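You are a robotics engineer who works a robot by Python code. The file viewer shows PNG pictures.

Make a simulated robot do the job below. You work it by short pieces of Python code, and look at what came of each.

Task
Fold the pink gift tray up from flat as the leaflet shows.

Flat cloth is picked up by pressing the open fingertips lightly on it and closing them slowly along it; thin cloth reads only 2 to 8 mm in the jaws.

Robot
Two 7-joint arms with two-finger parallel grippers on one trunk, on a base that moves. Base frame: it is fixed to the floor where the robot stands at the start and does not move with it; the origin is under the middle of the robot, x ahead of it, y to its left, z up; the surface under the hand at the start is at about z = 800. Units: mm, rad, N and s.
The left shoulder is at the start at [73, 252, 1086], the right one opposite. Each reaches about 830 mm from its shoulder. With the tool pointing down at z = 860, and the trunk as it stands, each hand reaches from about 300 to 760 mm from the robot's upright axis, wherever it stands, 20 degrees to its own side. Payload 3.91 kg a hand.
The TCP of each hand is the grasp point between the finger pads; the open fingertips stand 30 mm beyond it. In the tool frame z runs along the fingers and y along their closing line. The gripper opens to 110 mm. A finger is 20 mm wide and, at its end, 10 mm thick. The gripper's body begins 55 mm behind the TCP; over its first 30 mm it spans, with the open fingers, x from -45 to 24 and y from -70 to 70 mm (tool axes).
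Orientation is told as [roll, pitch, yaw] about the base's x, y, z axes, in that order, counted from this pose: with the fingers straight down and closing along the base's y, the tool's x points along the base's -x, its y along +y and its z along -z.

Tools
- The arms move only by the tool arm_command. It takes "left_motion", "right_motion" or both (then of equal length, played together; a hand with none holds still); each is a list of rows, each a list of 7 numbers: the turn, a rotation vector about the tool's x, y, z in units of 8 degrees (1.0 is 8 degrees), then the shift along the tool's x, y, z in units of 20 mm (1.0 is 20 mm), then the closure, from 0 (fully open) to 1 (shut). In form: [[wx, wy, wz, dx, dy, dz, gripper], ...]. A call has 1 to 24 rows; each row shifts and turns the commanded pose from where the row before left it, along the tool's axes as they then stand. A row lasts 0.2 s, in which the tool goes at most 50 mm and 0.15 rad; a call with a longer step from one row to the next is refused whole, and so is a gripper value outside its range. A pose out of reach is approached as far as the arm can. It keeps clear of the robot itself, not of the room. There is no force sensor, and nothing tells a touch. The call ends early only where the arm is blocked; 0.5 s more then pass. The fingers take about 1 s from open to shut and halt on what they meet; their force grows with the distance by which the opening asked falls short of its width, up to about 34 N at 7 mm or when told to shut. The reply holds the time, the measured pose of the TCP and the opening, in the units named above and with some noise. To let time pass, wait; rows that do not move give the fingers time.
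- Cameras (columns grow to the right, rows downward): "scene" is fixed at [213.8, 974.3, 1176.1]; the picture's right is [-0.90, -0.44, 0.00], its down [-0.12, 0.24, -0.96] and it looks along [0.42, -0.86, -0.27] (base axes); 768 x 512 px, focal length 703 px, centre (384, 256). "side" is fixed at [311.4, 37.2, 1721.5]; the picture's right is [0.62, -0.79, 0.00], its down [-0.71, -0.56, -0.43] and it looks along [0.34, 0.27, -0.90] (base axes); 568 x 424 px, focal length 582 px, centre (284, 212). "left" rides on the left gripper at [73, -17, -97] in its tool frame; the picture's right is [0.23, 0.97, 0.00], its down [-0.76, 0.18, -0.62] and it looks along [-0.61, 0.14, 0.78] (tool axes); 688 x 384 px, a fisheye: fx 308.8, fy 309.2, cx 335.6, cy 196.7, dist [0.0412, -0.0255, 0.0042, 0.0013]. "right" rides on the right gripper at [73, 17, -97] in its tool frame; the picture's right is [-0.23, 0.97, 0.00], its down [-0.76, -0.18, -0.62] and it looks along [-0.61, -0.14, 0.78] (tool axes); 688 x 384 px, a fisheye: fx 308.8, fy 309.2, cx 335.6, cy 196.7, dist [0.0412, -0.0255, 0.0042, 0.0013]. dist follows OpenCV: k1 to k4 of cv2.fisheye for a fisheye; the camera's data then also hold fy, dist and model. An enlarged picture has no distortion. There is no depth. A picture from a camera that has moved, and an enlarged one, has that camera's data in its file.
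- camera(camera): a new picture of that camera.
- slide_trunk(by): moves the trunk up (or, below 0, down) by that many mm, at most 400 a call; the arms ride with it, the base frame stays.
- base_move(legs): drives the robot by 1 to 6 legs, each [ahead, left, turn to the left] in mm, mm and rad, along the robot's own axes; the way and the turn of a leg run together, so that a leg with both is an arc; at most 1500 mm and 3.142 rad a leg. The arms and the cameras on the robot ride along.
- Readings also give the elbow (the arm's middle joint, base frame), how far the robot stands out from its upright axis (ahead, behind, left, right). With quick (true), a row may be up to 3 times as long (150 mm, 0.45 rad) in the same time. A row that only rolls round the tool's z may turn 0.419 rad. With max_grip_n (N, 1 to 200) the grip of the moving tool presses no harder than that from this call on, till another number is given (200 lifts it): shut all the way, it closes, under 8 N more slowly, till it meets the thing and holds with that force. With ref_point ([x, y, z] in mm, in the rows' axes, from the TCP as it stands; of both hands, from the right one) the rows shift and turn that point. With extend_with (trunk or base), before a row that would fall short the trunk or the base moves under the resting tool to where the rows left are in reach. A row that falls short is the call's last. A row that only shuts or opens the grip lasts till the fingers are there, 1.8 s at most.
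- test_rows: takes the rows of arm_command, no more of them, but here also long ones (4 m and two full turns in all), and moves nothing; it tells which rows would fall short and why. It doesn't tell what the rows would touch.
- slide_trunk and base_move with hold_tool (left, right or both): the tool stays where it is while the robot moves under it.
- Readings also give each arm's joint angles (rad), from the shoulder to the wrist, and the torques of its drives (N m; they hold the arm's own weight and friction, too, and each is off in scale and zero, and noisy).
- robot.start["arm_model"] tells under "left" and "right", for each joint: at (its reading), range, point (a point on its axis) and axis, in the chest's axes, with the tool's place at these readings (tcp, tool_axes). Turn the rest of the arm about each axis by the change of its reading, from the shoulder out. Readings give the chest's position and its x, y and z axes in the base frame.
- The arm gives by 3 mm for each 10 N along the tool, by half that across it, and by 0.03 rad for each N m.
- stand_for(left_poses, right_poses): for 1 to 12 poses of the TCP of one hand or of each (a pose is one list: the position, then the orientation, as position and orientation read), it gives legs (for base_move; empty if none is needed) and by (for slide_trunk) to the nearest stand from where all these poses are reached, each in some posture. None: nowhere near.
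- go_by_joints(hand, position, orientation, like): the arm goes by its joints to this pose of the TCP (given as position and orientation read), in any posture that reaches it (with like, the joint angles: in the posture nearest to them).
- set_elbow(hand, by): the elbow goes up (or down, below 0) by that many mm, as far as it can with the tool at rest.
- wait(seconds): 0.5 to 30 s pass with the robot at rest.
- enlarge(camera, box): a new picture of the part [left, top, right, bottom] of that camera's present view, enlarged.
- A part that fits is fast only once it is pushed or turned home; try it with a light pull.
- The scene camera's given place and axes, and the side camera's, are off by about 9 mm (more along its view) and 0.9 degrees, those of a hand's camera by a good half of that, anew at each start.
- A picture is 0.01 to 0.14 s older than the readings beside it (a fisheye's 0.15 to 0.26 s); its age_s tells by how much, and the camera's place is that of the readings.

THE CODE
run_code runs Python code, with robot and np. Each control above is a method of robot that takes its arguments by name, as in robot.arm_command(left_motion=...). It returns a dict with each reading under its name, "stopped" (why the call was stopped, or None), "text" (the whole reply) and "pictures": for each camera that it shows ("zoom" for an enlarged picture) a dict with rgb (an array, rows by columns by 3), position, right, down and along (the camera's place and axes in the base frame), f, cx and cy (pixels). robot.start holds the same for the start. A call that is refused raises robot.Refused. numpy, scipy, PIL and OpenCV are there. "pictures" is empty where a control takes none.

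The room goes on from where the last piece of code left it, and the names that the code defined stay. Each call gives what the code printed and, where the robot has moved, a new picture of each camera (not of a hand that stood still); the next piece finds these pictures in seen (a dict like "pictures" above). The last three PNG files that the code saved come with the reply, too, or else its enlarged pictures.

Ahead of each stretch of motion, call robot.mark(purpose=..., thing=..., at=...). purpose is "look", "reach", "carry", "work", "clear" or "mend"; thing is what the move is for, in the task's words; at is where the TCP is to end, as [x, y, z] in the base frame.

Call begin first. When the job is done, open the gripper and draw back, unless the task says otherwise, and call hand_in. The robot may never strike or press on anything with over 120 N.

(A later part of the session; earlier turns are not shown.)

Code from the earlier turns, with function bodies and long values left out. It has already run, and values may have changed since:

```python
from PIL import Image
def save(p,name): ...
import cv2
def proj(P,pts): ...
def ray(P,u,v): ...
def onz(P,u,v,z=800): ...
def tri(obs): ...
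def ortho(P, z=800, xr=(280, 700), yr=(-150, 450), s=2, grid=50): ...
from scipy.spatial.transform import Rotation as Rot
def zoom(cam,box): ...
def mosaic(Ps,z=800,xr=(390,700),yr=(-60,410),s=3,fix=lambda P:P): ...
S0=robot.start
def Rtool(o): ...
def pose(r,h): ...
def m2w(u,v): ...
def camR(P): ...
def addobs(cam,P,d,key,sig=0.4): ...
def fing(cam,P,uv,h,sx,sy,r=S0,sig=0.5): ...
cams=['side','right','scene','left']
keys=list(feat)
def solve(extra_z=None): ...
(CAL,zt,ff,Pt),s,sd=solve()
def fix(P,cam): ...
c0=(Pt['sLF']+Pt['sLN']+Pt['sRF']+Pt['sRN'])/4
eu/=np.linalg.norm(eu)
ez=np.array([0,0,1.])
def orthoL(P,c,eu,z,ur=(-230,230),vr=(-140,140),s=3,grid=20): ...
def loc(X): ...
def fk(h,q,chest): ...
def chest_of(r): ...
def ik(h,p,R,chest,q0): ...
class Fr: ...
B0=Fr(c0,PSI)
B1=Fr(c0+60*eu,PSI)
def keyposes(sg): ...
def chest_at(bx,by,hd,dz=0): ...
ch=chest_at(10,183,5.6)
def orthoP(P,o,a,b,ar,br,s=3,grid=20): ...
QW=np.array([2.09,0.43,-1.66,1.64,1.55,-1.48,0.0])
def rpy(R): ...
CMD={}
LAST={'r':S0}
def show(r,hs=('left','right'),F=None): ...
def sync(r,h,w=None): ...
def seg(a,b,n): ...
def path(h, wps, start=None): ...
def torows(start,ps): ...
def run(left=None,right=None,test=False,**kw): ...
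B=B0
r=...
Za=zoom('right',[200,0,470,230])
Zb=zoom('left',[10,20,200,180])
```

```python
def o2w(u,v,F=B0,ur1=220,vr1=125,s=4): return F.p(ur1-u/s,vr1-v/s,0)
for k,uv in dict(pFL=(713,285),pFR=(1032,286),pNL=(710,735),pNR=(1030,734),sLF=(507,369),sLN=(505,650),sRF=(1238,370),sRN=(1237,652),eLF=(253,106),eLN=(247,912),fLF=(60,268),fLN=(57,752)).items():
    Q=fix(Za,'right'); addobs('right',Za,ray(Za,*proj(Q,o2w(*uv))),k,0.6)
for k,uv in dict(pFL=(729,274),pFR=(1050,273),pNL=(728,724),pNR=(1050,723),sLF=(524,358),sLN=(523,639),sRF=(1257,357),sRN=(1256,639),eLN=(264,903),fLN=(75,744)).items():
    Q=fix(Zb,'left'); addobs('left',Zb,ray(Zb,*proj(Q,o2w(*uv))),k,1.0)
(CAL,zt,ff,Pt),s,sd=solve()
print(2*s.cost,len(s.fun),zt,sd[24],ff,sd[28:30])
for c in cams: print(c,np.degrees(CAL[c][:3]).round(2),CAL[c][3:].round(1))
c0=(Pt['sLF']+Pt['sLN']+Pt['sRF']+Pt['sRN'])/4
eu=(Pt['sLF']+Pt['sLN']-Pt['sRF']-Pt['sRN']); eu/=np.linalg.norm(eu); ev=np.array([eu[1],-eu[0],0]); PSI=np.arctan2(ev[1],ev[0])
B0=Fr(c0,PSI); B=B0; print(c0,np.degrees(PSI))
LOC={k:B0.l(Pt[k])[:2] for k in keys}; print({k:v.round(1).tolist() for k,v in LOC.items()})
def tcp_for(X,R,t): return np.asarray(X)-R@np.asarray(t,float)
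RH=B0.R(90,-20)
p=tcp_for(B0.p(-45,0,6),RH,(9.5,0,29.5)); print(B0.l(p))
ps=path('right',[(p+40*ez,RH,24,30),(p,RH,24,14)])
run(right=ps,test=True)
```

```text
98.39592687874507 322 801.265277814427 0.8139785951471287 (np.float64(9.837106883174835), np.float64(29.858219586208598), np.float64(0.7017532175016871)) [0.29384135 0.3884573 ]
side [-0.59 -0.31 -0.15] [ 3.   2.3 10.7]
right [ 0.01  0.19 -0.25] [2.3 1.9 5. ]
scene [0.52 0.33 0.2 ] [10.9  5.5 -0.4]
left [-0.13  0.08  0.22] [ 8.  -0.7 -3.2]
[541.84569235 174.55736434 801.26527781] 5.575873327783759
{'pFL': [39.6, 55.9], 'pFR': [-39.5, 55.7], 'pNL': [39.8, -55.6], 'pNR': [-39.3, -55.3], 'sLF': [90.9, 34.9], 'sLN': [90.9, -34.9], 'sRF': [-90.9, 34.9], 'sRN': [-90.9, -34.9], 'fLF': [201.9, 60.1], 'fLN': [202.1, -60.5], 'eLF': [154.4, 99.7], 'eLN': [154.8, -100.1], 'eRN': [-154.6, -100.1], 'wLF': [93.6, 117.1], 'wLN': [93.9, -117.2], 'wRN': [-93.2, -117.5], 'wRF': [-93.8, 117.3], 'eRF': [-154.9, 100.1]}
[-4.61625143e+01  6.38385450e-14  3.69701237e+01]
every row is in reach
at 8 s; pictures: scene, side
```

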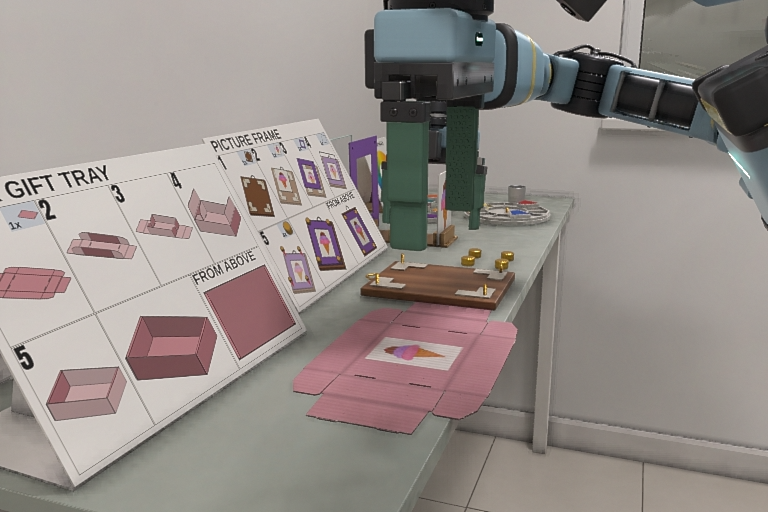

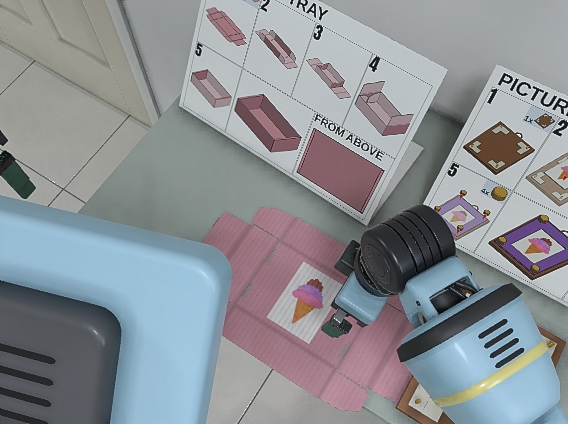

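```python
pH=tcp_for(B0.p(-45,0,0),RH,(9.5,0,29.5))
robot.mark(purpose='reach',thing='pink gift tray floor',at=pH.round().tolist())
r=run(right=path('right',[(pH+45*ez,RH,24,30),(pH+12*ez,RH,24,16),(pH+3*ez,RH,24,5)])); show(r,['right'])
r=run(right=path('right',[(pH-3*ez,RH,24,2)])); show(r,['right']); print(r['text'])
```

```text
t=10.6 stopped=None
 right loc [-45.4  -0.4  32.7] w 24.2 err [ 0.7 -0.4 -1.2] rot [ 0.  -0.2 -0. ] tq [15.93, 1.75, 8.17, 1.12, 0.05, 0.25, 0.36]
t=11.3 stopped=None
 right loc [-47.2  -1.2  31.6] w 24.4 err [-1.  -1.2  3.7] rot [ 0.1 -0.2  0.1] tq [12.84, 1.29, 5.71, 0.92, -0.27, 0.16, 0.33]
time_s: 11.3
left_position: [367.6, 552.5, 1097.9]
left_orientation: [-0.001, -0.002, 0.099]
left_grip_width: 110.1
left_joint angles: [0.272, 2.138, 0.646, 2.063, 2.203, -1.576, 0.752]
left_joint torques: [8.87, 8.88, 5.92, -3.52, -0.1, 0.06, 0.09]
left_elbow: [109.1, 718.1, 1269.4]
right_position: [545.2, 127.5, 832.9]
right_orientation: [-0.003, -0.35, 1.671]
right_grip_width: 24.4
right_joint angles: [1.962, 0.646, -1.602, 1.719, 1.614, -1.162, -0.536]
right_joint torques: [12.84, 1.29, 5.71, 0.92, -0.27, 0.16, 0.33]
right_elbow: [409.5, -207.9, 1046.8]
right joints allow a turn about the tool's z of: [3.491, -2.443]
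trunk travel left (down, up): [-350.0, 164.0]
robot x, y, heading: [19.5, 186.1, 0.093]
stands out: [579.0, 306.0, 604.0, 495.0]
chest position: [68.7, 188.9, 1097.1]
chest axes: [[0.8565, 0.0853, -0.509], [-0.0991, 0.9951, 0.0], [0.5065, 0.0504, 0.8608]]
at 11 s; pictures: scene, right, side
```

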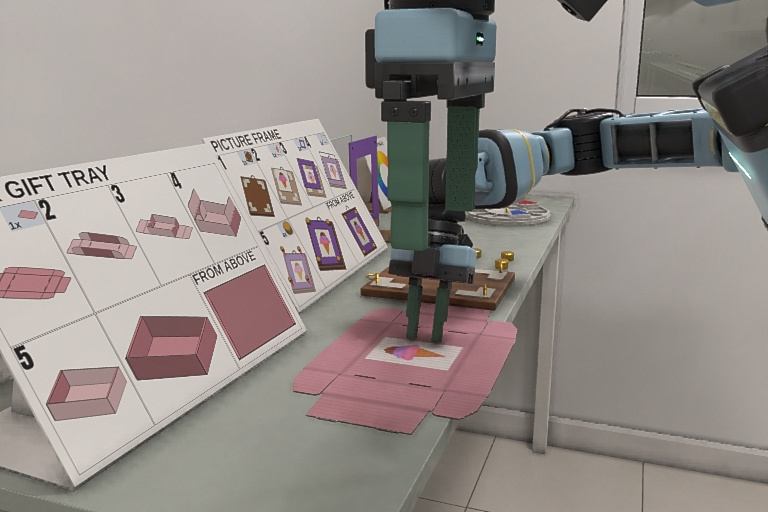

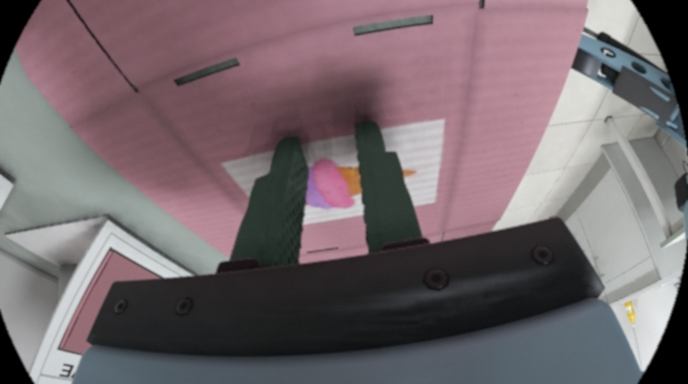

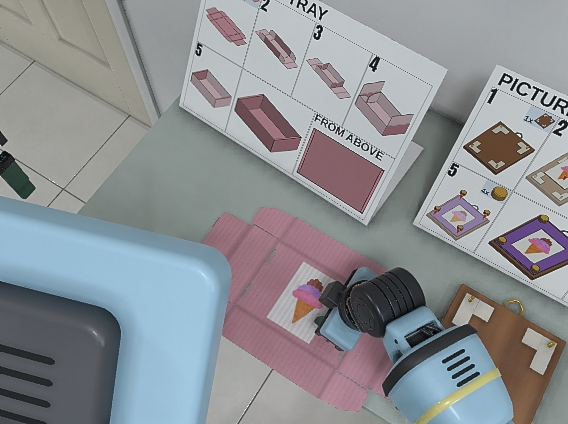

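```python
pH2=pH-3*ez+60*B0.eu
robot.mark(purpose='carry',thing='pink gift tray',at=pH2.round().tolist())
r=run(right=path('right',[(pH-3*ez+6*B0.eu,RH,24,3),(pH2-6*B0.eu,RH,24,7),(pH2,RH,24,3)])); show(r,['right'])
```

```text
t=13.8 stopped=None
 right loc [12.  -1.6 32.4] w 24.3 err [-1.9 -1.6  4.5] rot [-0.1 -0.2  0.2] tq [13.13, -0.69, 5.77, 0.85, 0.17, 0.44, 0.34]
at 14 s; pictures: scene, right, side
```

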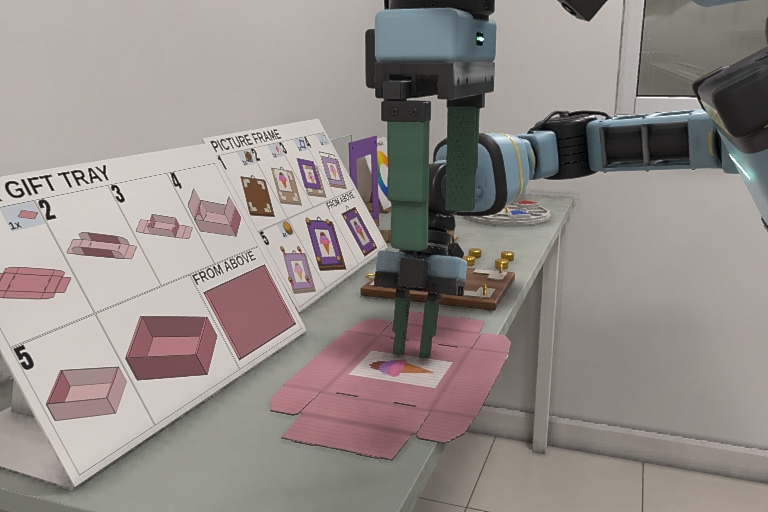

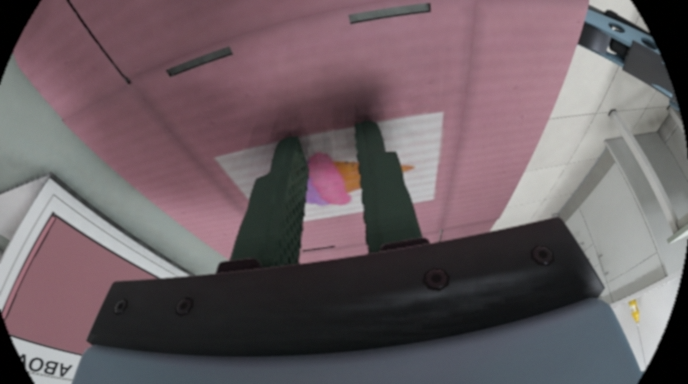

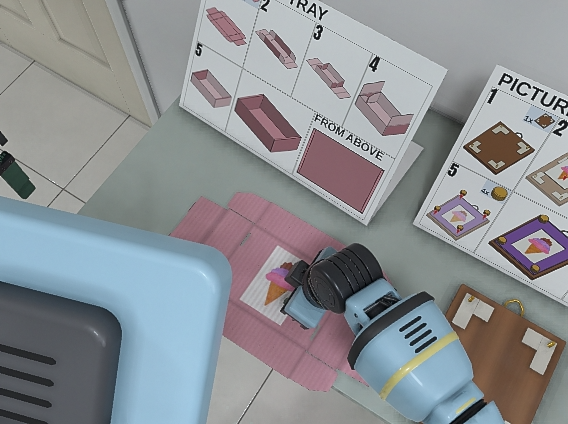

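```python
B=Fr(B0.p(56,0,0.5),PSI)
p,R=B.p(75,-66,150),B.R(-90)
robot.mark(purpose='reach',thing='near long wall of the tray',at=B.p(50,-70,28).round().tolist())
q,e,mg=ik('left',p,R,chest_of(r),QW); print(q.round(2),e,mg)
r=robot.go_by_joints(hand='left',position=p.tolist(),orientation=rpy(R).tolist(),like=q.tolist()); print(r['text'])
CMD['left']=(p,R,110); show(r)
REF=orthoL(fix(Za,'right'),B0.c,B0.eu,B0.c[2],(-130,220),(-125,125),4,0)
def ort(P,F,ur=(-130,220),vr=(-125,125),s=4,grid=10,z=0): return orthoL(P,F.c,F.eu,F.c[2]+z,ur,vr,s,grid)
Zl=zoom('left',[130,0,480,260]); Zsc=zoom('scene',[260,300,520,470])
Image.fromarray(ort(fix(Zl,'left'),B)).save('a.png')
Image.fromarray(ort(fix(Zsc,'scene'),B,(-220,220),s=3)).save('b.png')
```

```text
[ 2.28  0.44 -1.61  1.86  1.74 -1.56 -0.16] 0.0022448798874820128 0.44810200536321276
time_s: 20.6
left_position: [462.6, 298.8, 953.0]
left_orientation: [0.002, -0.004, -1.473]
left_grip_width: 110.1
left_joint angles: [2.286, 0.449, -1.609, 1.869, 1.737, -1.557, -0.155]
left_joint torques: [16.52, 0.7, 7.72, -0.74, -0.15, 0.09, 0.12]
left_elbow: [357.2, 589.1, 1142.5]
right_position: [539.9, 187.9, 833.8]
right_orientation: [-0.005, -0.351, 1.673]
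right_grip_width: 24.3
right_joint angles: [1.99, 0.496, -1.632, 1.662, 1.599, -1.141, -0.435]
right_joint torques: [13.17, 1.07, 4.66, 1.25, -0.03, -0.19, 0.37]
right_elbow: [429.0, -158.6, 1049.8]
trunk travel left (down, up): [-350.0, 164.0]
robot x, y, heading: [19.5, 186.1, 0.093]
stands out: [579.0, 307.0, 428.0, 449.0]
chest position: [69.8, 190.1, 1096.1]
chest axes: [[0.8552, 0.0853, -0.5113], [-0.0992, 0.9951, 0.0001], [0.5088, 0.0507, 0.8594]]
t=20.6 stopped=None
 left loc [ 75.4 -66.8 151.2] w 110.1 err [ 0.4 -0.8  1.2] rot [-0.2 -0.1  0. ] tq [16.52, 0.7, 7.72, -0.74, -0.15, 0.09, 0.12]
 right loc [-42.5  -0.6  32. ] w 24.3 err [-0.4 -0.6  4.6] rot [ 0.1 -0.3  0.2] tq [13.17, 1.07, 4.66, 1.25, -0.03, -0.19, 0.37]
at 21 s; pictures: scene, left, side, a.png, b.png
```

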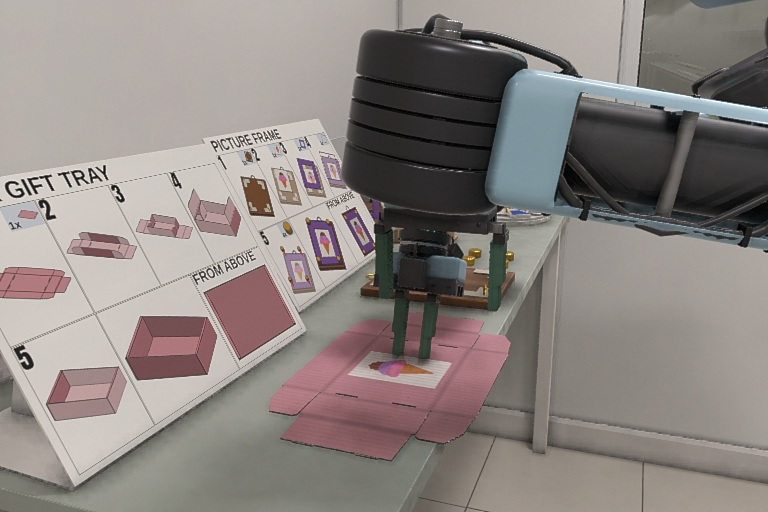

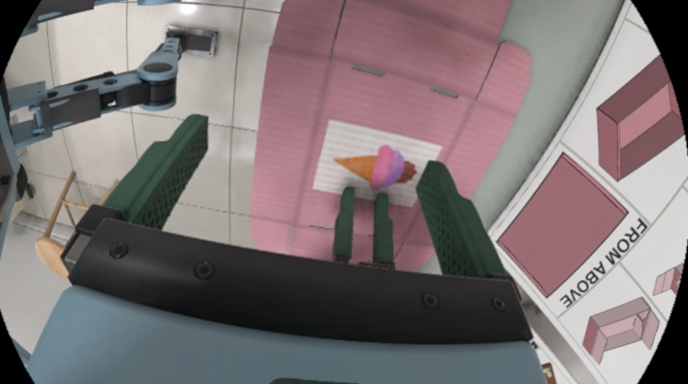

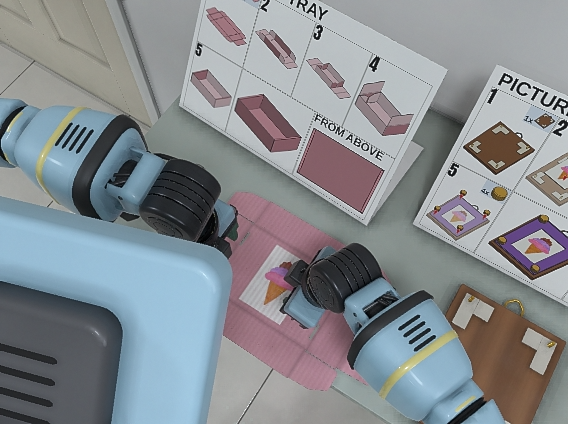

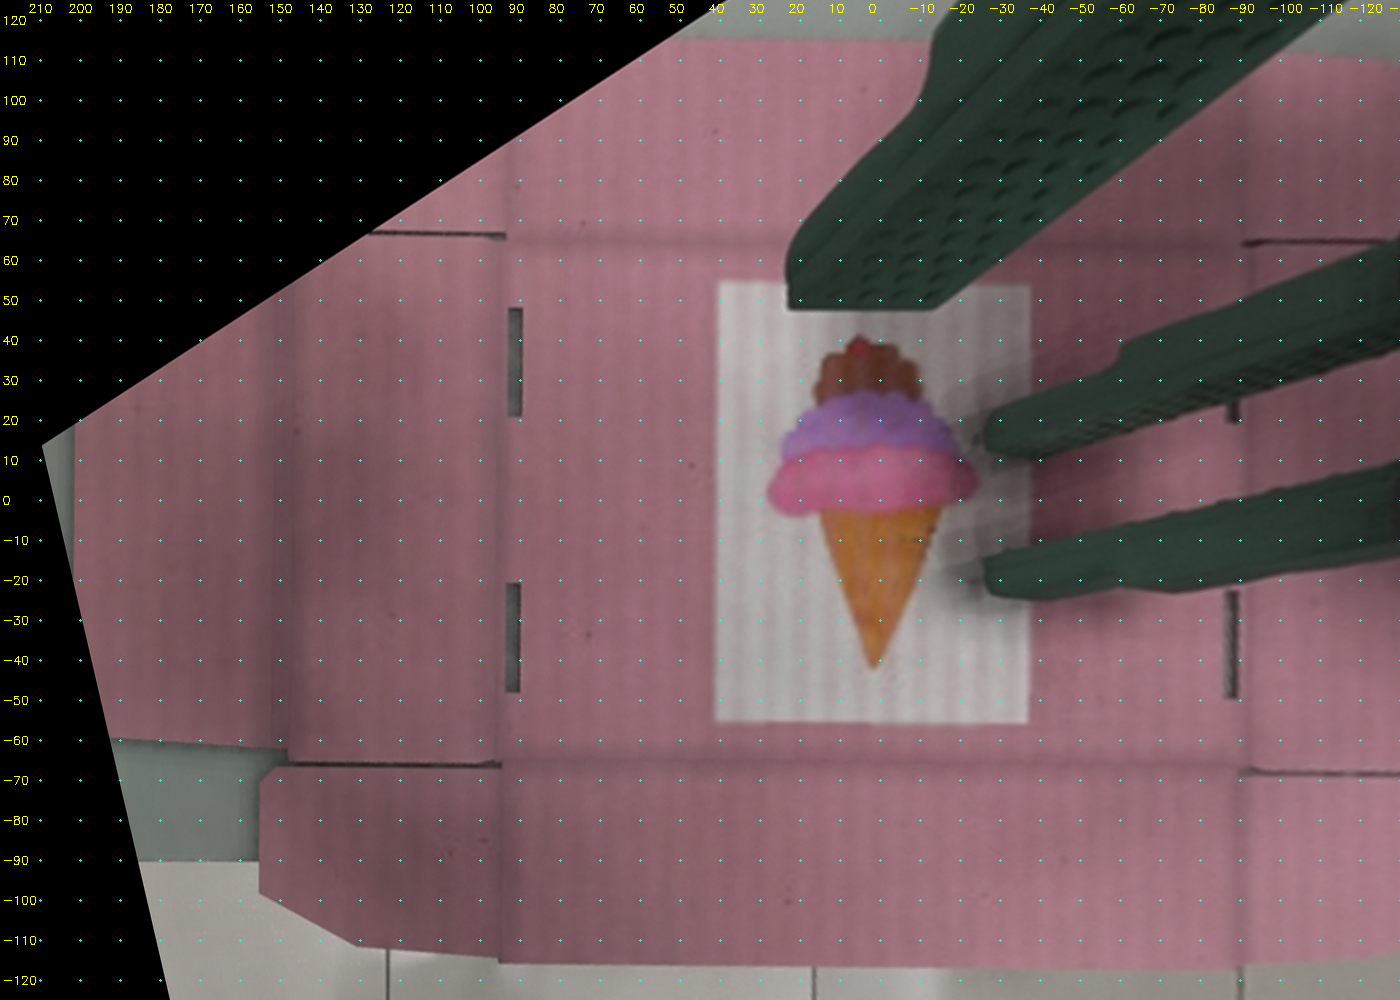

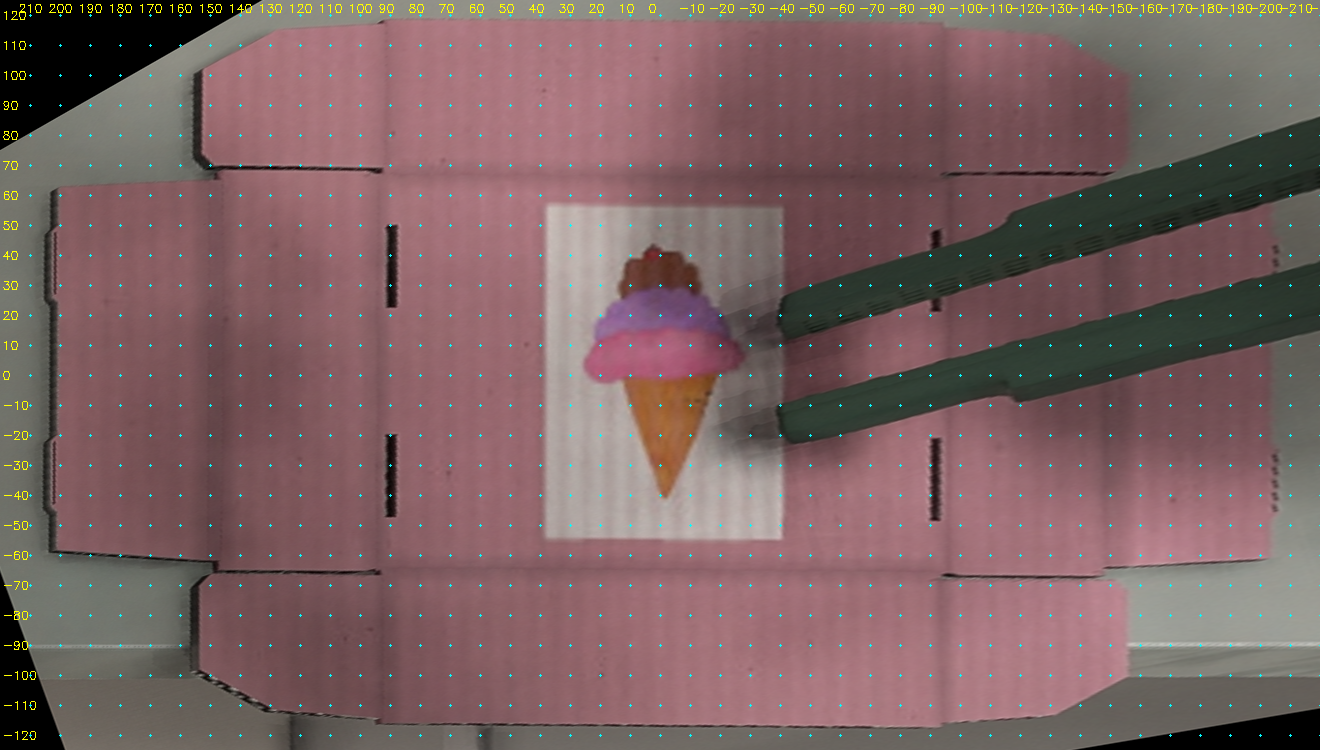

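```python
B=Fr(B.p(0,0,0),PSI-np.radians(0.5))
RN=B.R(-90,0,-3)
print(RN[:,1],B.ev)
# left hand at yaw -90: tool +y points to +v, so the near finger is tool -y
pN=tcp_for(B.p(48,-121.5,-4.2),RN,(0,-55.3,30)); print(B.l(pN),B.l(pN+RN@np.array([0,55.3,30])))
L=path('left',[(pN+45*ez,RN,110,25),(pN+10*ez,RN,110,14),(pN,RN,110,4)])
Rr=path('right',[(CMD['right'][0]-3*ez,None,None,1)])
t=run(left=L,right=Rr,test=True)
if 'every row is in reach' in t['text']:
    r=run(left=L,right=Rr); show(r)
```

```text
[0.99471332 0.08835361 0.05233596] [0.99607841 0.08847487 0.        ]
[ 48.         -67.84586542  28.65306442] [ 48.         -11.05157346   1.58835676]
every row is in reach
t=23.0 stopped=None
 left loc [ 47.1 -67.8  28.3] w 110.1 err [-0.9  0.  -0.3] rot [-0.  -0.1  0. ] tq [17.03, 0.46, 7.82, 0.89, -0.22, 0.13, 0.13]
 right loc [-42.4  -0.3  31.9] w 24.3 err [-0.3 -0.6  7.5] rot [ 0.1 -0.1  0.2] tq [11.55, 0.45, 3.46, 0.12, -0.3, -0.19, 0.34]
at 23 s; pictures: scene, left, side
```

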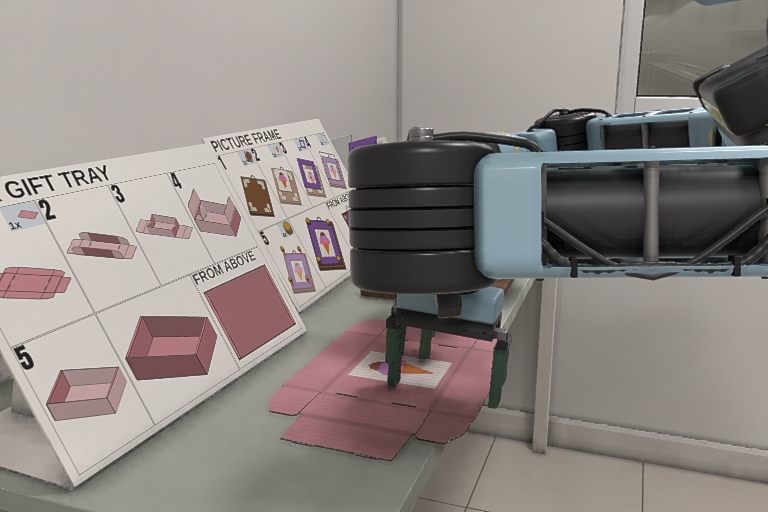

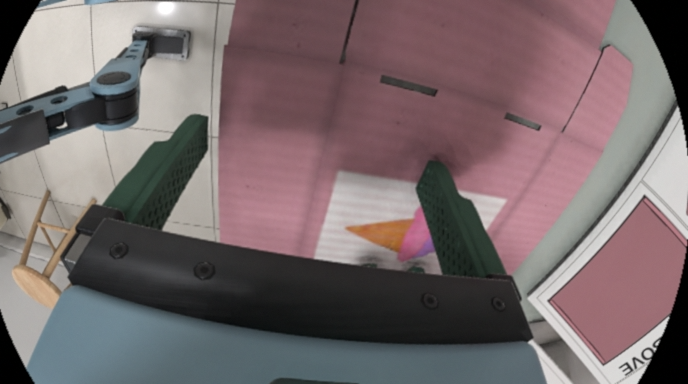

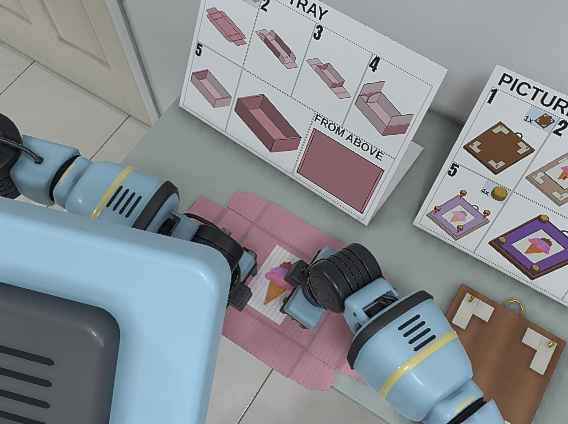

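```python
def jac(h,r):
    q=np.array(r[h+'_joint angles']); chh=chest_of(r); p0,R0,_=fk(h,q,chh); J=[]
    for i in range(7):
        d=q.copy(); d[i]+=1e-4; p1,R1,_=fk(h,d,chh); J.append((p1-p0)/1e-4/1000)
    return np.array(J)
print(jac('right',r).round(2)); print(jac('left',r).round(2))
robot.mark(purpose='work',thing='near long wall of the tray',at=B.p(48,-30,60).round().tolist())
r=run(left=[(pN,RN,88)],max_grip_n=3); show(r)
```

```text
[[ 0.25  0.03  0.45]
 [ 0.25 -0.46 -0.02]
 [ 0.12  0.19  0.39]
 [-0.36  0.14  0.04]
 [-0.16  0.05  0.02]
 [ 0.06  0.17  0.06]
 [-0.   -0.   -0.  ]]
[[ 0.26  0.03  0.38]
 [ 0.17  0.41 -0.  ]
 [ 0.12 -0.22  0.33]
 [-0.33 -0.11  0.01]
 [-0.18 -0.03 -0.01]
 [ 0.03 -0.19  0.  ]
 [ 0.   -0.    0.  ]]
t=24.8 stopped=None
 left loc [ 49.3 -69.9  28.6] w 90.4 err [ 1.3 -2.1 -0. ] rot [ 0.   0.3 -0.3] tq [18.28, 0.29, 8.83, -0.85, -0.99, 0.43, 0.13]
 right loc [-42.9   0.8  30.7] w 24.3 err [-0.8  0.4  6.3] rot [ 0.2 -0.4  0.1] tq [11.54, 0.81, 3.97, 1.24, 0.0, -0.23, 0.33]
at 25 s; pictures: scene, left, side
```

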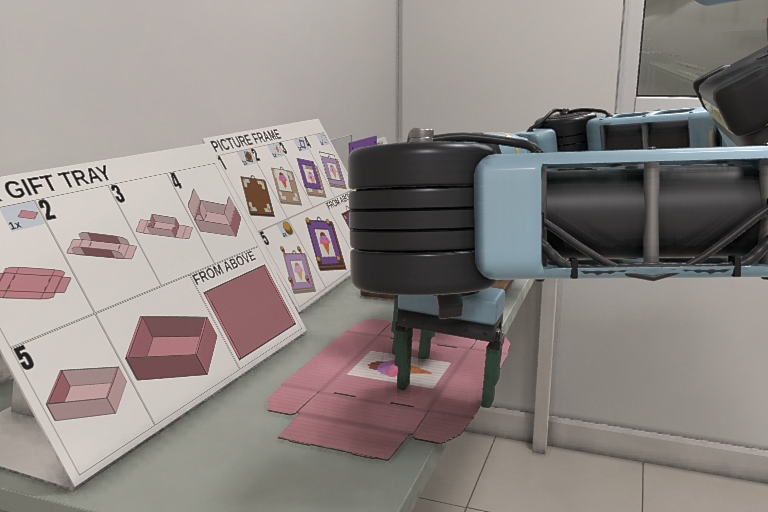

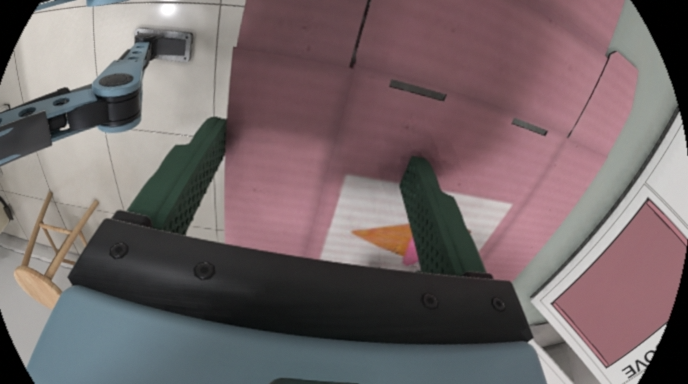

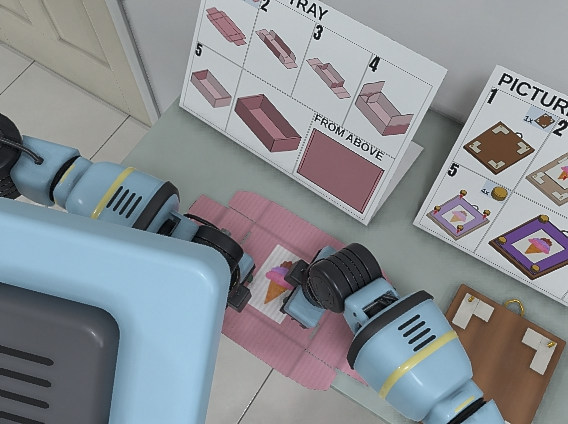

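```python
LW=51.5
def arc_rows(th0,th1,step,p0,R,w0,bias=0):
    out=[]
    for th in np.radians(np.arange(th0+step,th1+1e-6,step)):
        out.append((p0+ez*LW*np.sin(th),R,w0-2*LW*(1-np.cos(th))-bias))
    return out
r=run(left=arc_rows(0,35,3.5,pN,RN,88,1)); show(r)
save(zoom('scene',[340,310,530,460]),'a.png')
```

```text
t=27.3 stopped=None
 left loc [ 48.9 -68.9  57.9] w 68.8 err [ 0.9 -1.1 -0.3] rot [ 0.1 -0.  -0. ] tq [16.88, -0.08, 7.72, 0.16, -0.14, 0.04, 0.08]
 right loc [-43.    1.1  30.7] w 24.3 err [-0.8  0.7  6.3] rot [ 0.2 -0.4  0.1] tq [11.68, 0.82, 3.85, 1.11, 0.02, -0.28, 0.34]
at 27 s; pictures: scene, left, side, a.png
```

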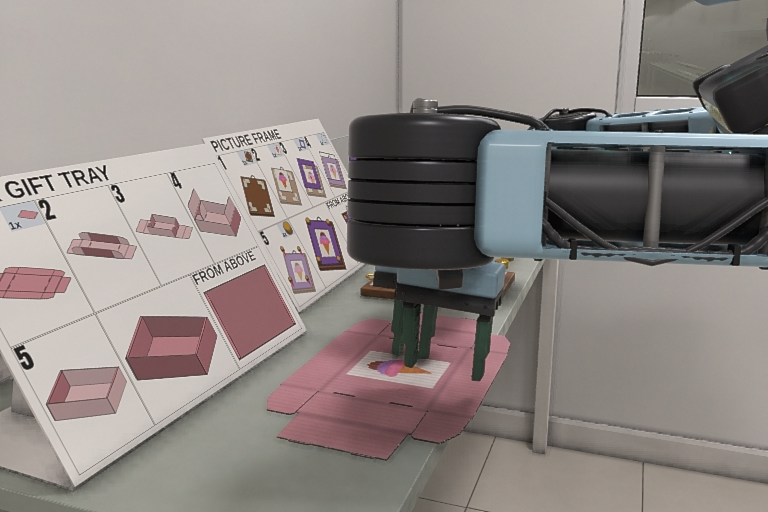

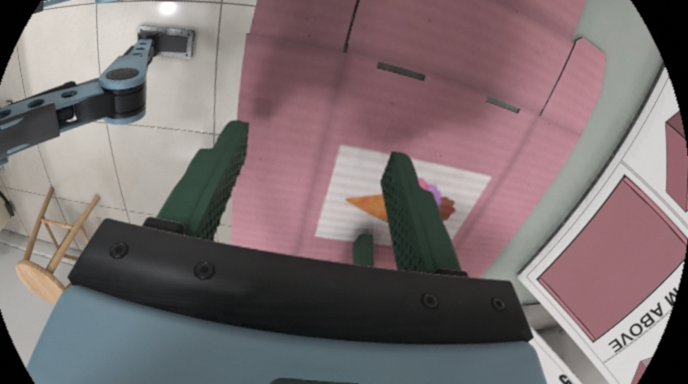

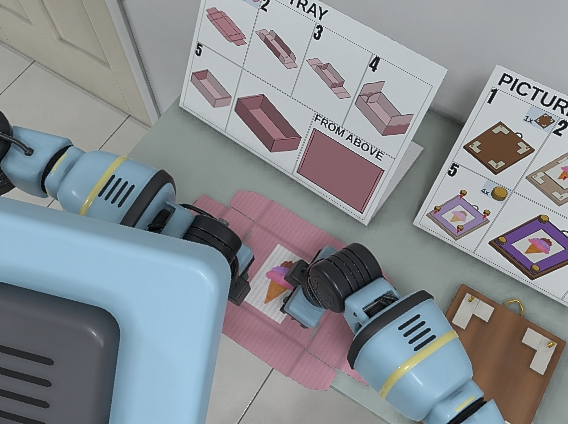

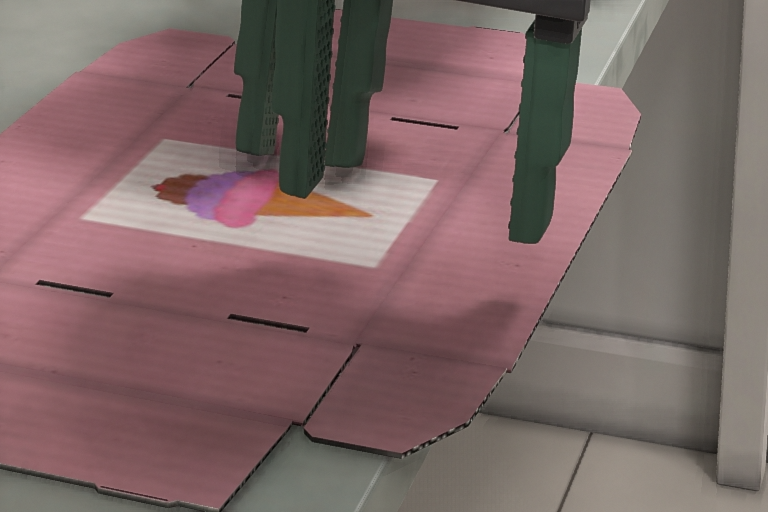

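```python
MODEL={'pFL':(39.55,55.65),'pFR':(-39.55,55.65),'pNL':(39.55,-55.65),'pNR':(-39.55,-55.65),'sLF':(90.9,34.9),'sLN':(90.9,-34.9),'sRF':(-90.9,34.9),'sRN':(-90.9,-34.9)}
# reference picture of the blank in its own axes, from the first side view
REFS=orthoL(fix(Za,'right'),B0.c,B0.eu,B0.c[2],(-130,130),(-80,80),4,0)
def gray(im): 
    g=cv2.GaussianBlur(im.astype(np.float32),(0,0),1.2); return g
def locate(P,F,rad=10,thr=0.8,verbose=True):
    im=orthoL(P,F.c,F.eu,F.c[2],(-130,130),(-80,80),4,0); A=gray(REFS); I=gray(im)
    A=A-cv2.GaussianBlur(A,(0,0),12); I=I-cv2.GaussianBlur(I,(0,0),12)
    pts=[(39.5,55.6),(-39.5,55.6),(39.5,-55.6),(-39.5,-55.6),(2,38),(0,-38),(22,3),(-22,5)]+[(su*91,sv*v) for su in(1,-1) for sv in(1,-1) for v in(21,49)]
    src=[];dst=[]
    for u,v in pts:
        c,rw=int(round((130-u)*4)),int(round((80-v)*4)); h=26; R_=int(rad*4)
        T=A[rw-h:rw+h,c-h:c+h]; r0,c0_=max(rw-h-R_,0),max(c-h-R_,0); W=I[r0:rw+h+R_,c0_:c+h+R_]
        m=cv2.matchTemplate(W,T,cv2.TM_CCOEFF_NORMED); _,mx,_,(x,y)=cv2.minMaxLoc(m)
        if mx>thr: src.append((u,v)); dst.append((u-(x+c0_+h-c)/4,v-(y+r0+h-rw)/4))
    src=np.array(src);dst=np.array(dst)
    if len(src)<3: print('too few',len(src)); return None
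    keep=np.ones(len(src),bool)
    for it in range(6):
        a,b=src[keep],dst[keep]; am,bm=a.mean(0),b.mean(0); H=(a-am).T@(b-bm); ang=np.arctan2(H[0,1]-H[1,0],H[0,0]+H[1,1])
        Rm=np.array([[np.cos(ang),-np.sin(ang)],[np.sin(ang),np.cos(ang)]]); t=bm-Rm@am; e=np.linalg.norm(src@Rm.T+t-dst,axis=1)
        if e[keep].max()<1.5 or keep.sum()<=3: break
        keep[np.argmax(e*keep)]=False
    if verbose: print('n',keep.sum(),'shift',t.round(1),'turn deg',round(-np.degrees(ang),2),'rms',e[keep].mean().round(2),'scale',(np.linalg.norm(b-bm)/np.linalg.norm(a-am)).round(3))
    return Fr(F.p(t[0],t[1],0),F.psi-ang)
Zl=fix(zoom('left',[220,0,560,260]),'left'); Zsc=fix(zoom('scene',[260,300,520,470]),'scene'); Zr=fix(zoom('right',[130,0,480,260]),'right')
Fl=locate(Zl,B); Fs=locate(Zsc,B); Frr=locate(Zr,B)
Image.fromarray(ort(Zl,Fl or B,(-60,160))).save('a.png')
```

```text
n 9 shift [0.1 3.1] turn deg -0.52 rms 0.73 scale 0.989
n 13 shift [-2.   3.1] turn deg -0.51 rms 0.34 scale 0.999
n 9 shift [-2.3  2.4] turn deg -0.58 rms 0.53 scale 0.993
at 27 s; pictures: a.png
```

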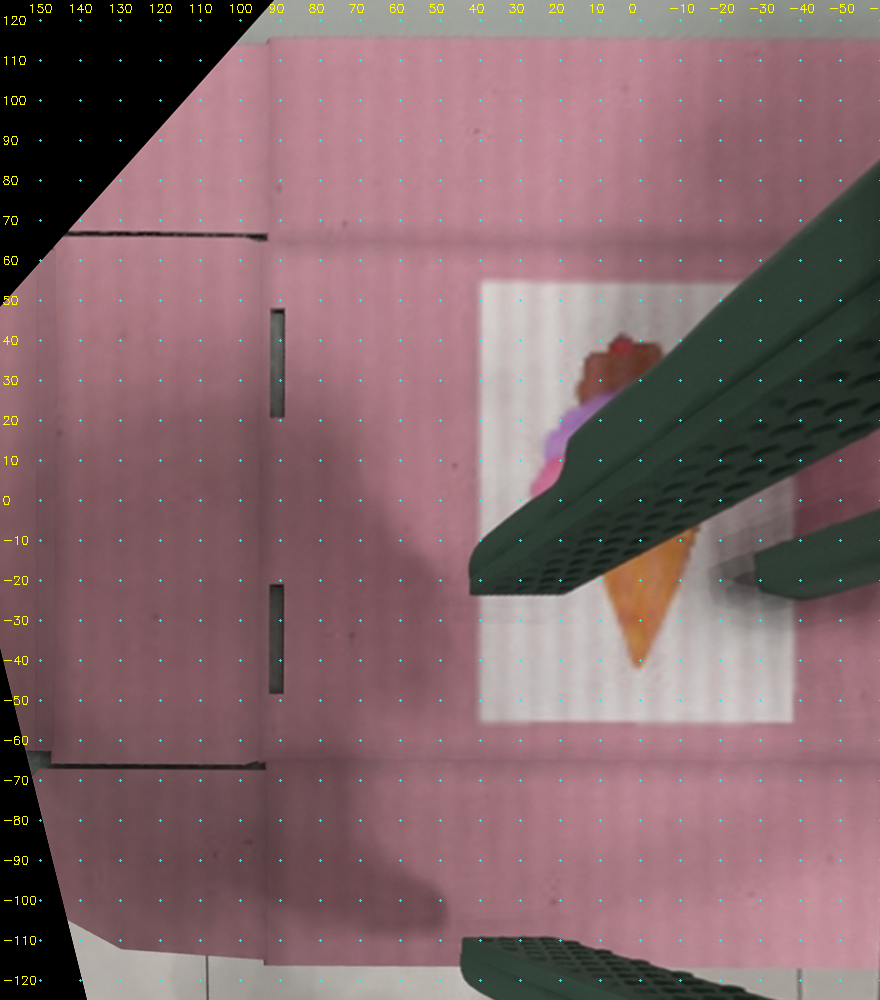

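```python
B=Fr(B.p(-1.2,3.0,0),B.psi-np.radians(0.53))
VC=65.8; LW=51.6
def wall_pose(th,al,s=14,u=42,w=44,gap=0,F=None):
    # left hand, near wall: pad of the near finger under the wall's edge, s mm past it
    F=F or B; t=np.radians(th); a=np.radians(al)
    R=F.R(-90,0,-al)
    hv,hz=-VC,-0.8
    Ev=hv-LW*np.cos(t)-0.8*np.sin(t); Ez=hz+LW*np.sin(t)-0.8*np.cos(t)
    Tv=Ev+s*np.sin(a)-gap*np.cos(a); Tz=Ez-s*np.cos(a)-gap*np.sin(a)
    return (tcp_for(F.p(u,Tv,Tz),R,(0,-w/2-0.3,30)),R,w)
a0=wall_pose(0,40,-22,gap=9); a1=wall_pose(0,40,14,gap=5)
L=path('left',[(a0[0]+6*ez,a0[1],44,14),(*a1,9)])
L+=[wall_pose(th,40*(1-max(th,0)/90)) for th in (-2,3,8,14,20,25,30)]
Rr=path('right',[(CMD['right'][0]-7*ez,None,None,2)])
robot.mark(purpose='mend',thing='near long wall of the tray',at=L[-1][0].round().tolist())
print(len(L),[B.l(x[0]).round().tolist() for x in L])
t=run(left=L,right=Rr,test=True)
if 'every row is in reach' in t['text']:
    r=run(left=L[:-7],right=Rr); show(r)
    robot.mark(purpose='work',thing='near long wall of the tray',at=L[-1][0].round().tolist())
    r=run(left=L[-7:]); show(r)
    save(zoom('scene',[340,310,530,460]),'a.png')
```

```text
17 [[47.0, -85.0, 57.0], [46.0, -99.0, 56.0], [45.0, -113.0, 55.0], [43.0, -127.0, 54.0], [42.0, -141.0, 53.0], [42.0, -135.0, 47.0], [42.0, -130.0, 40.0], [42.0, -125.0, 34.0], [42.0, -120.0, 28.0], [42.0, -114.0, 22.0], [42.0, -111.0, 23.0], [42.0, -110.0, 28.0], [42.0, -109.0, 32.0], [42.0, -106.0, 37.0], [42.0, -104.0, 41.0], [42.0, -101.0, 45.0], [42.0, -98.0, 49.0]]
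every row is in reach
t=30.3 stopped=None
 left loc [  42.8 -114.    20.8] w 44.0 err [ 0.8  0.5 -0.9] rot [-0.2 -0.1  0.2] tq [14.21, 0.66, 6.4, 1.3, -0.61, -0.24, 0.06]
 right loc [-41.9  -1.5  30.5] w 24.3 err [-0.9  0.7 13.1] rot [ 0.4 -0.4  0.1] tq [6.09, 0.84, -1.54, 0.49, -0.61, -0.96, 0.32]
t=32.2 stopped=None
 left loc [ 41.6 -99.5  49.5] w 44.3 err [-0.4 -1.4  0.9] rot [-0.2  0.1  0.1] tq [16.74, 0.18, 7.63, -0.34, -1.11, -0.17, 0.07]
 right loc [-41.8  -1.5  30.5] w 24.3 err [-0.8  0.7 13.1] rot [ 0.4 -0.4  0.1] tq [6.89, 0.16, -1.71, 0.15, -0.68, -0.8, 0.31]
at 32 s; pictures: scene, left, side, a.png
```

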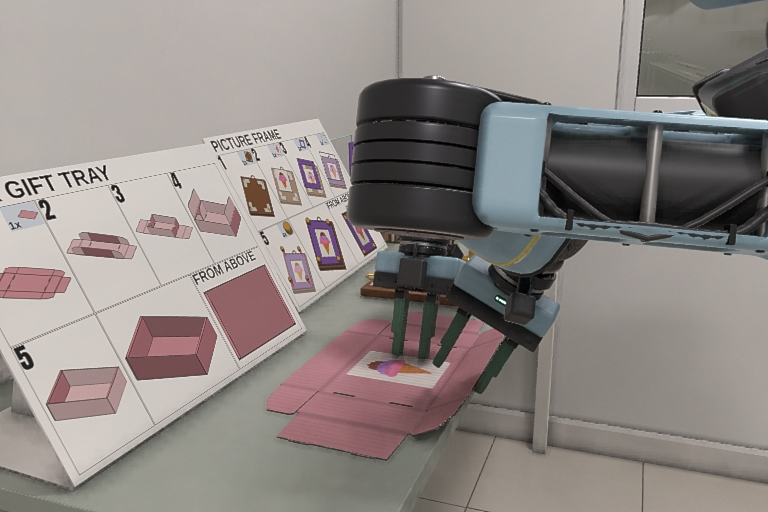

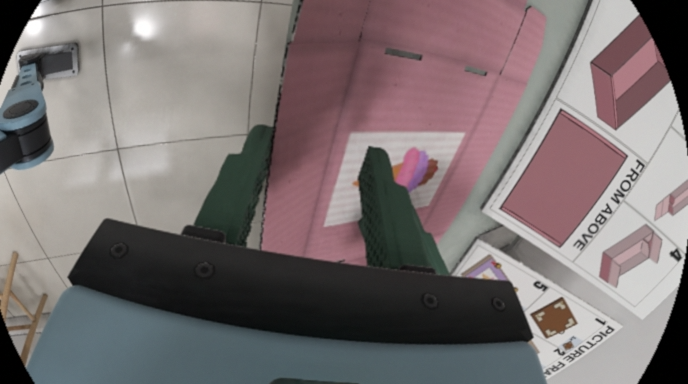

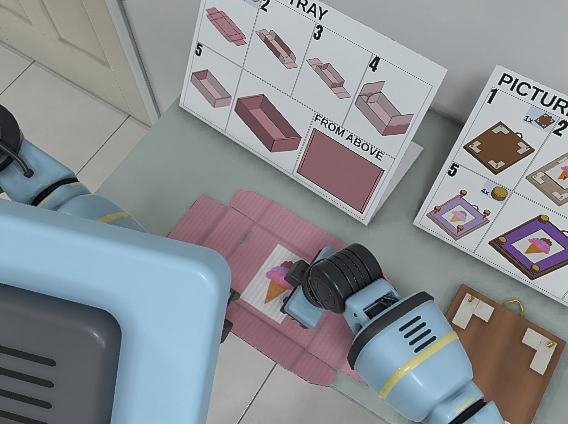

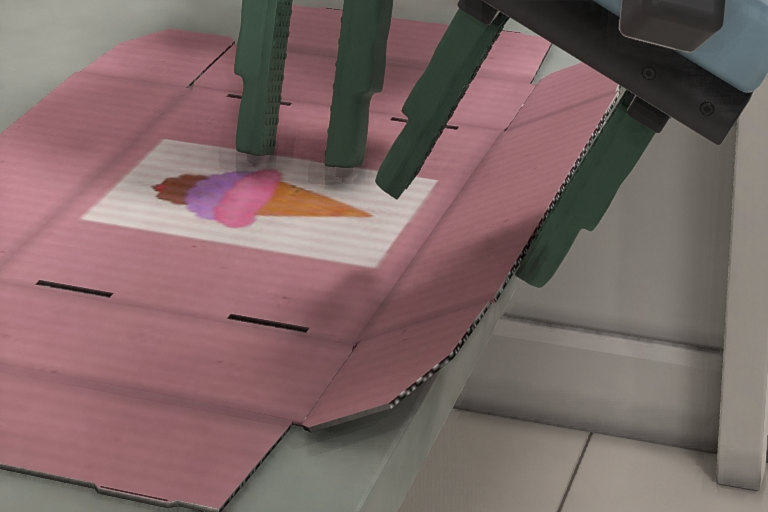

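```python
def over_pose(th,rad=37.6,u=42,w=44,F=None):
    F=F or B; t=np.radians(th); R=F.R(-90)
    Tv=-VC-rad*np.cos(t)-0.8*np.sin(t); Tz=-0.8+rad*np.sin(t)-0.8*np.cos(t)
    return (tcp_for(F.p(u,Tv,Tz),R,(0,-w/2-0.3,29.7)),R,w)
L=[wall_pose(th,40*(1-th/90)) for th in (37,45,54,63,72,81,90)]+[over_pose(th) for th in (99,108,115,121,125)]
t=run(left=L,test=True)
if 'every row is in reach' in t['text']:
    r=run(left=L); show(r)
    save(zoom('scene',[340,310,530,460]),'a.png')
```

```text
every row is in reach
t=35.0 stopped=None
 left loc [ 41.1 -23.5  60.5] w 44.2 err [-0.9 -0.9  0.4] rot [-0.1  0.1 -0.1] tq [18.13, -0.01, 7.6, -0.89, -0.5, 0.22, 0.04]
 right loc [-41.8  -1.5  30.5] w 24.3 err [-0.8  0.7 13.1] rot [ 0.4 -0.4  0.1] tq [6.68, 0.01, -1.08, 0.71, -0.55, -0.86, 0.25]
at 35 s; pictures: scene, left, side, a.png
```

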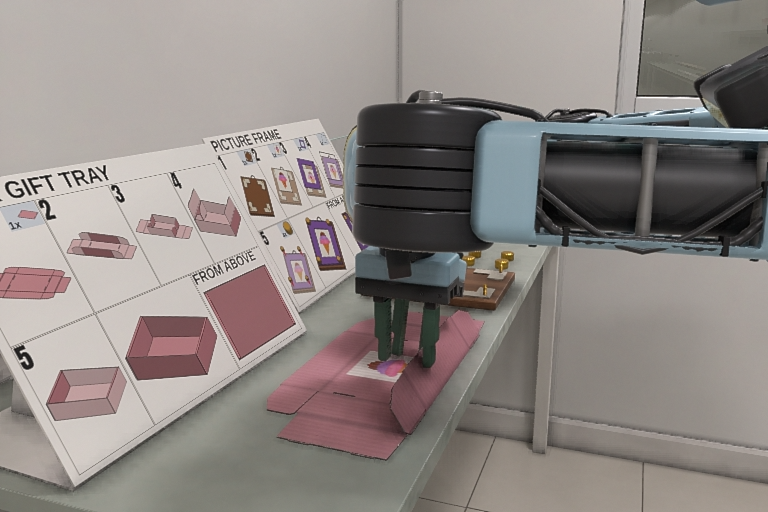

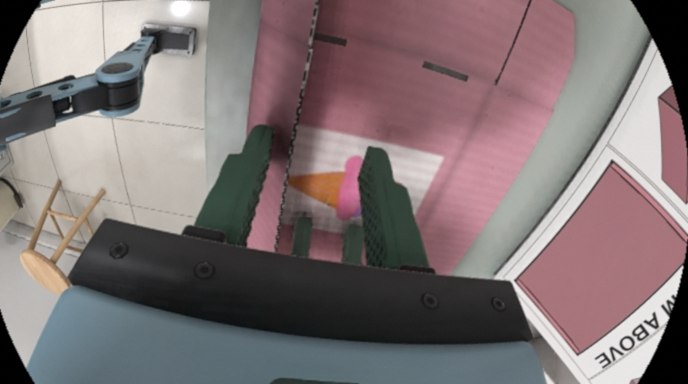

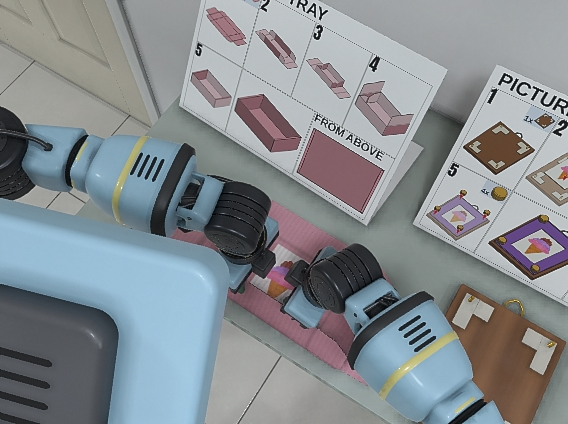

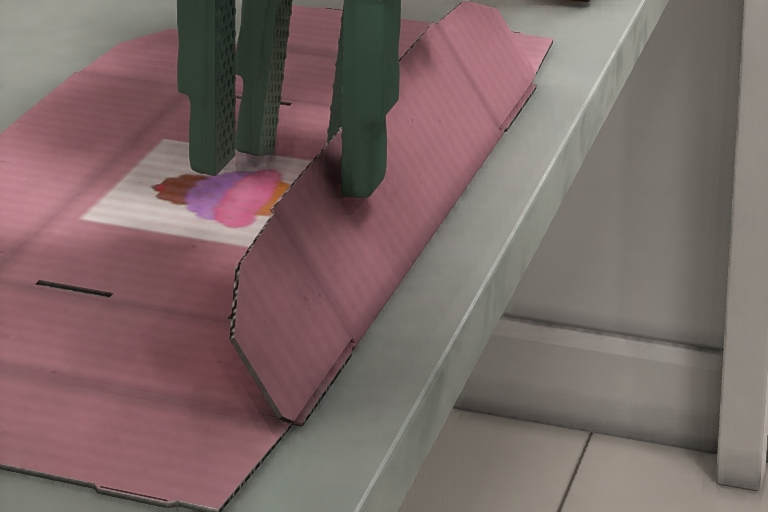

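```python
def overlay(P,F,polys,color=(0,255,0)):
    im=np.ascontiguousarray(P['rgb'].copy())
    for pl in polys:
        pl=np.asarray(pl,float); pts=[]
        for a,b in zip(pl[:-1],pl[1:]): pts+= [a+(b-a)*t for t in np.linspace(0,1,8)]
        uv=proj(P,np.array([F.p(*x) for x in pts])); cv2.polylines(im,[np.round(uv*16).astype(np.int32)],False,color,1,cv2.LINE_AA,4)
    return im
def wallpt(sv,th,u,h,ph=0):
    # point of a long wall (sv=-1 near), h up the wall; beyond |u|=93.6 on the ear, turned in by ph
    t=np.radians(th); d=np.array([0,sv*np.cos(t),np.sin(t)]); n=np.array([0,-sv*np.sin(t),np.cos(t)])
    su=np.sign(u); e=max(abs(u)-93.6,0); f=np.radians(ph)
    return np.array([su*min(abs(u),93.6),sv*VC,-0.8])+h*d+e*(np.cos(f)*np.array([su,0,0])+np.sin(f)*n)
def wallpoly(sv,th,phL=0,phR=0):
    out=[[wallpt(sv,th,u,h) for u,h in[(93.6,0),(93.6,51.6),(-93.6,51.6),(-93.6,0),(93.6,0)]]]
    for su,ph in((1,phL),(-1,phR)):
        out.append([wallpt(sv,th,su*u,h,ph) for u,h in[(93.6,50.3),(130,47.8),(154.6,34.3),(154.6,6.5),(150.5,2.5),(93.6,2.5)]])
    return out
def fitang(P,F,fn,uv,lo=0,hi=180):
    a=np.arange(lo,hi,0.25); e=[np.linalg.norm(proj(P,F.p(*fn(x)))-uv) for x in a]; i=np.argmin(e); return a[i],round(e[i],1)
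Zsc=fix(zoom('scene',[340,310,530,460]),'scene'); print('held at',fitang(Zsc,B,lambda t:wallpt(-1,t,154.6,34.3),(232,338)))
p_=over_pose(90); 
robot.mark(purpose='clear',thing='near long wall of the tray',at=(p_[0]-14*B.ev).round().tolist())
r=run(left=[over_pose(115),over_pose(103),p_,(p_[0]-8*B.ev,p_[1],44),(p_[0]-14*B.ev,p_[1],44)]); show(r)
Zsc=fix(zoom('scene',[340,310,530,460]),'scene'); Image.fromarray(overlay(Zsc,B,wallpoly(-1,90))).save('a.png')
```

```text
held at (np.float64(124.25), np.float64(0.9))
t=36.7 stopped=None
 left loc [ 43.  -58.8  66.4] w 44.3 err [ 1.  -0.5 -0.1] rot [ 0.  -0.3 -0. ] tq [17.2, 0.84, 7.73, -0.41, -0.17, 0.07, 0.05]
 right loc [-41.8  -1.5  30.5] w 24.3 err [-0.8  0.7 13.1] rot [ 0.4 -0.4  0.1] tq [6.93, 0.99, -1.42, -0.02, -0.46, -0.76, 0.24]
at 37 s; pictures: scene, left, side, a.png
```

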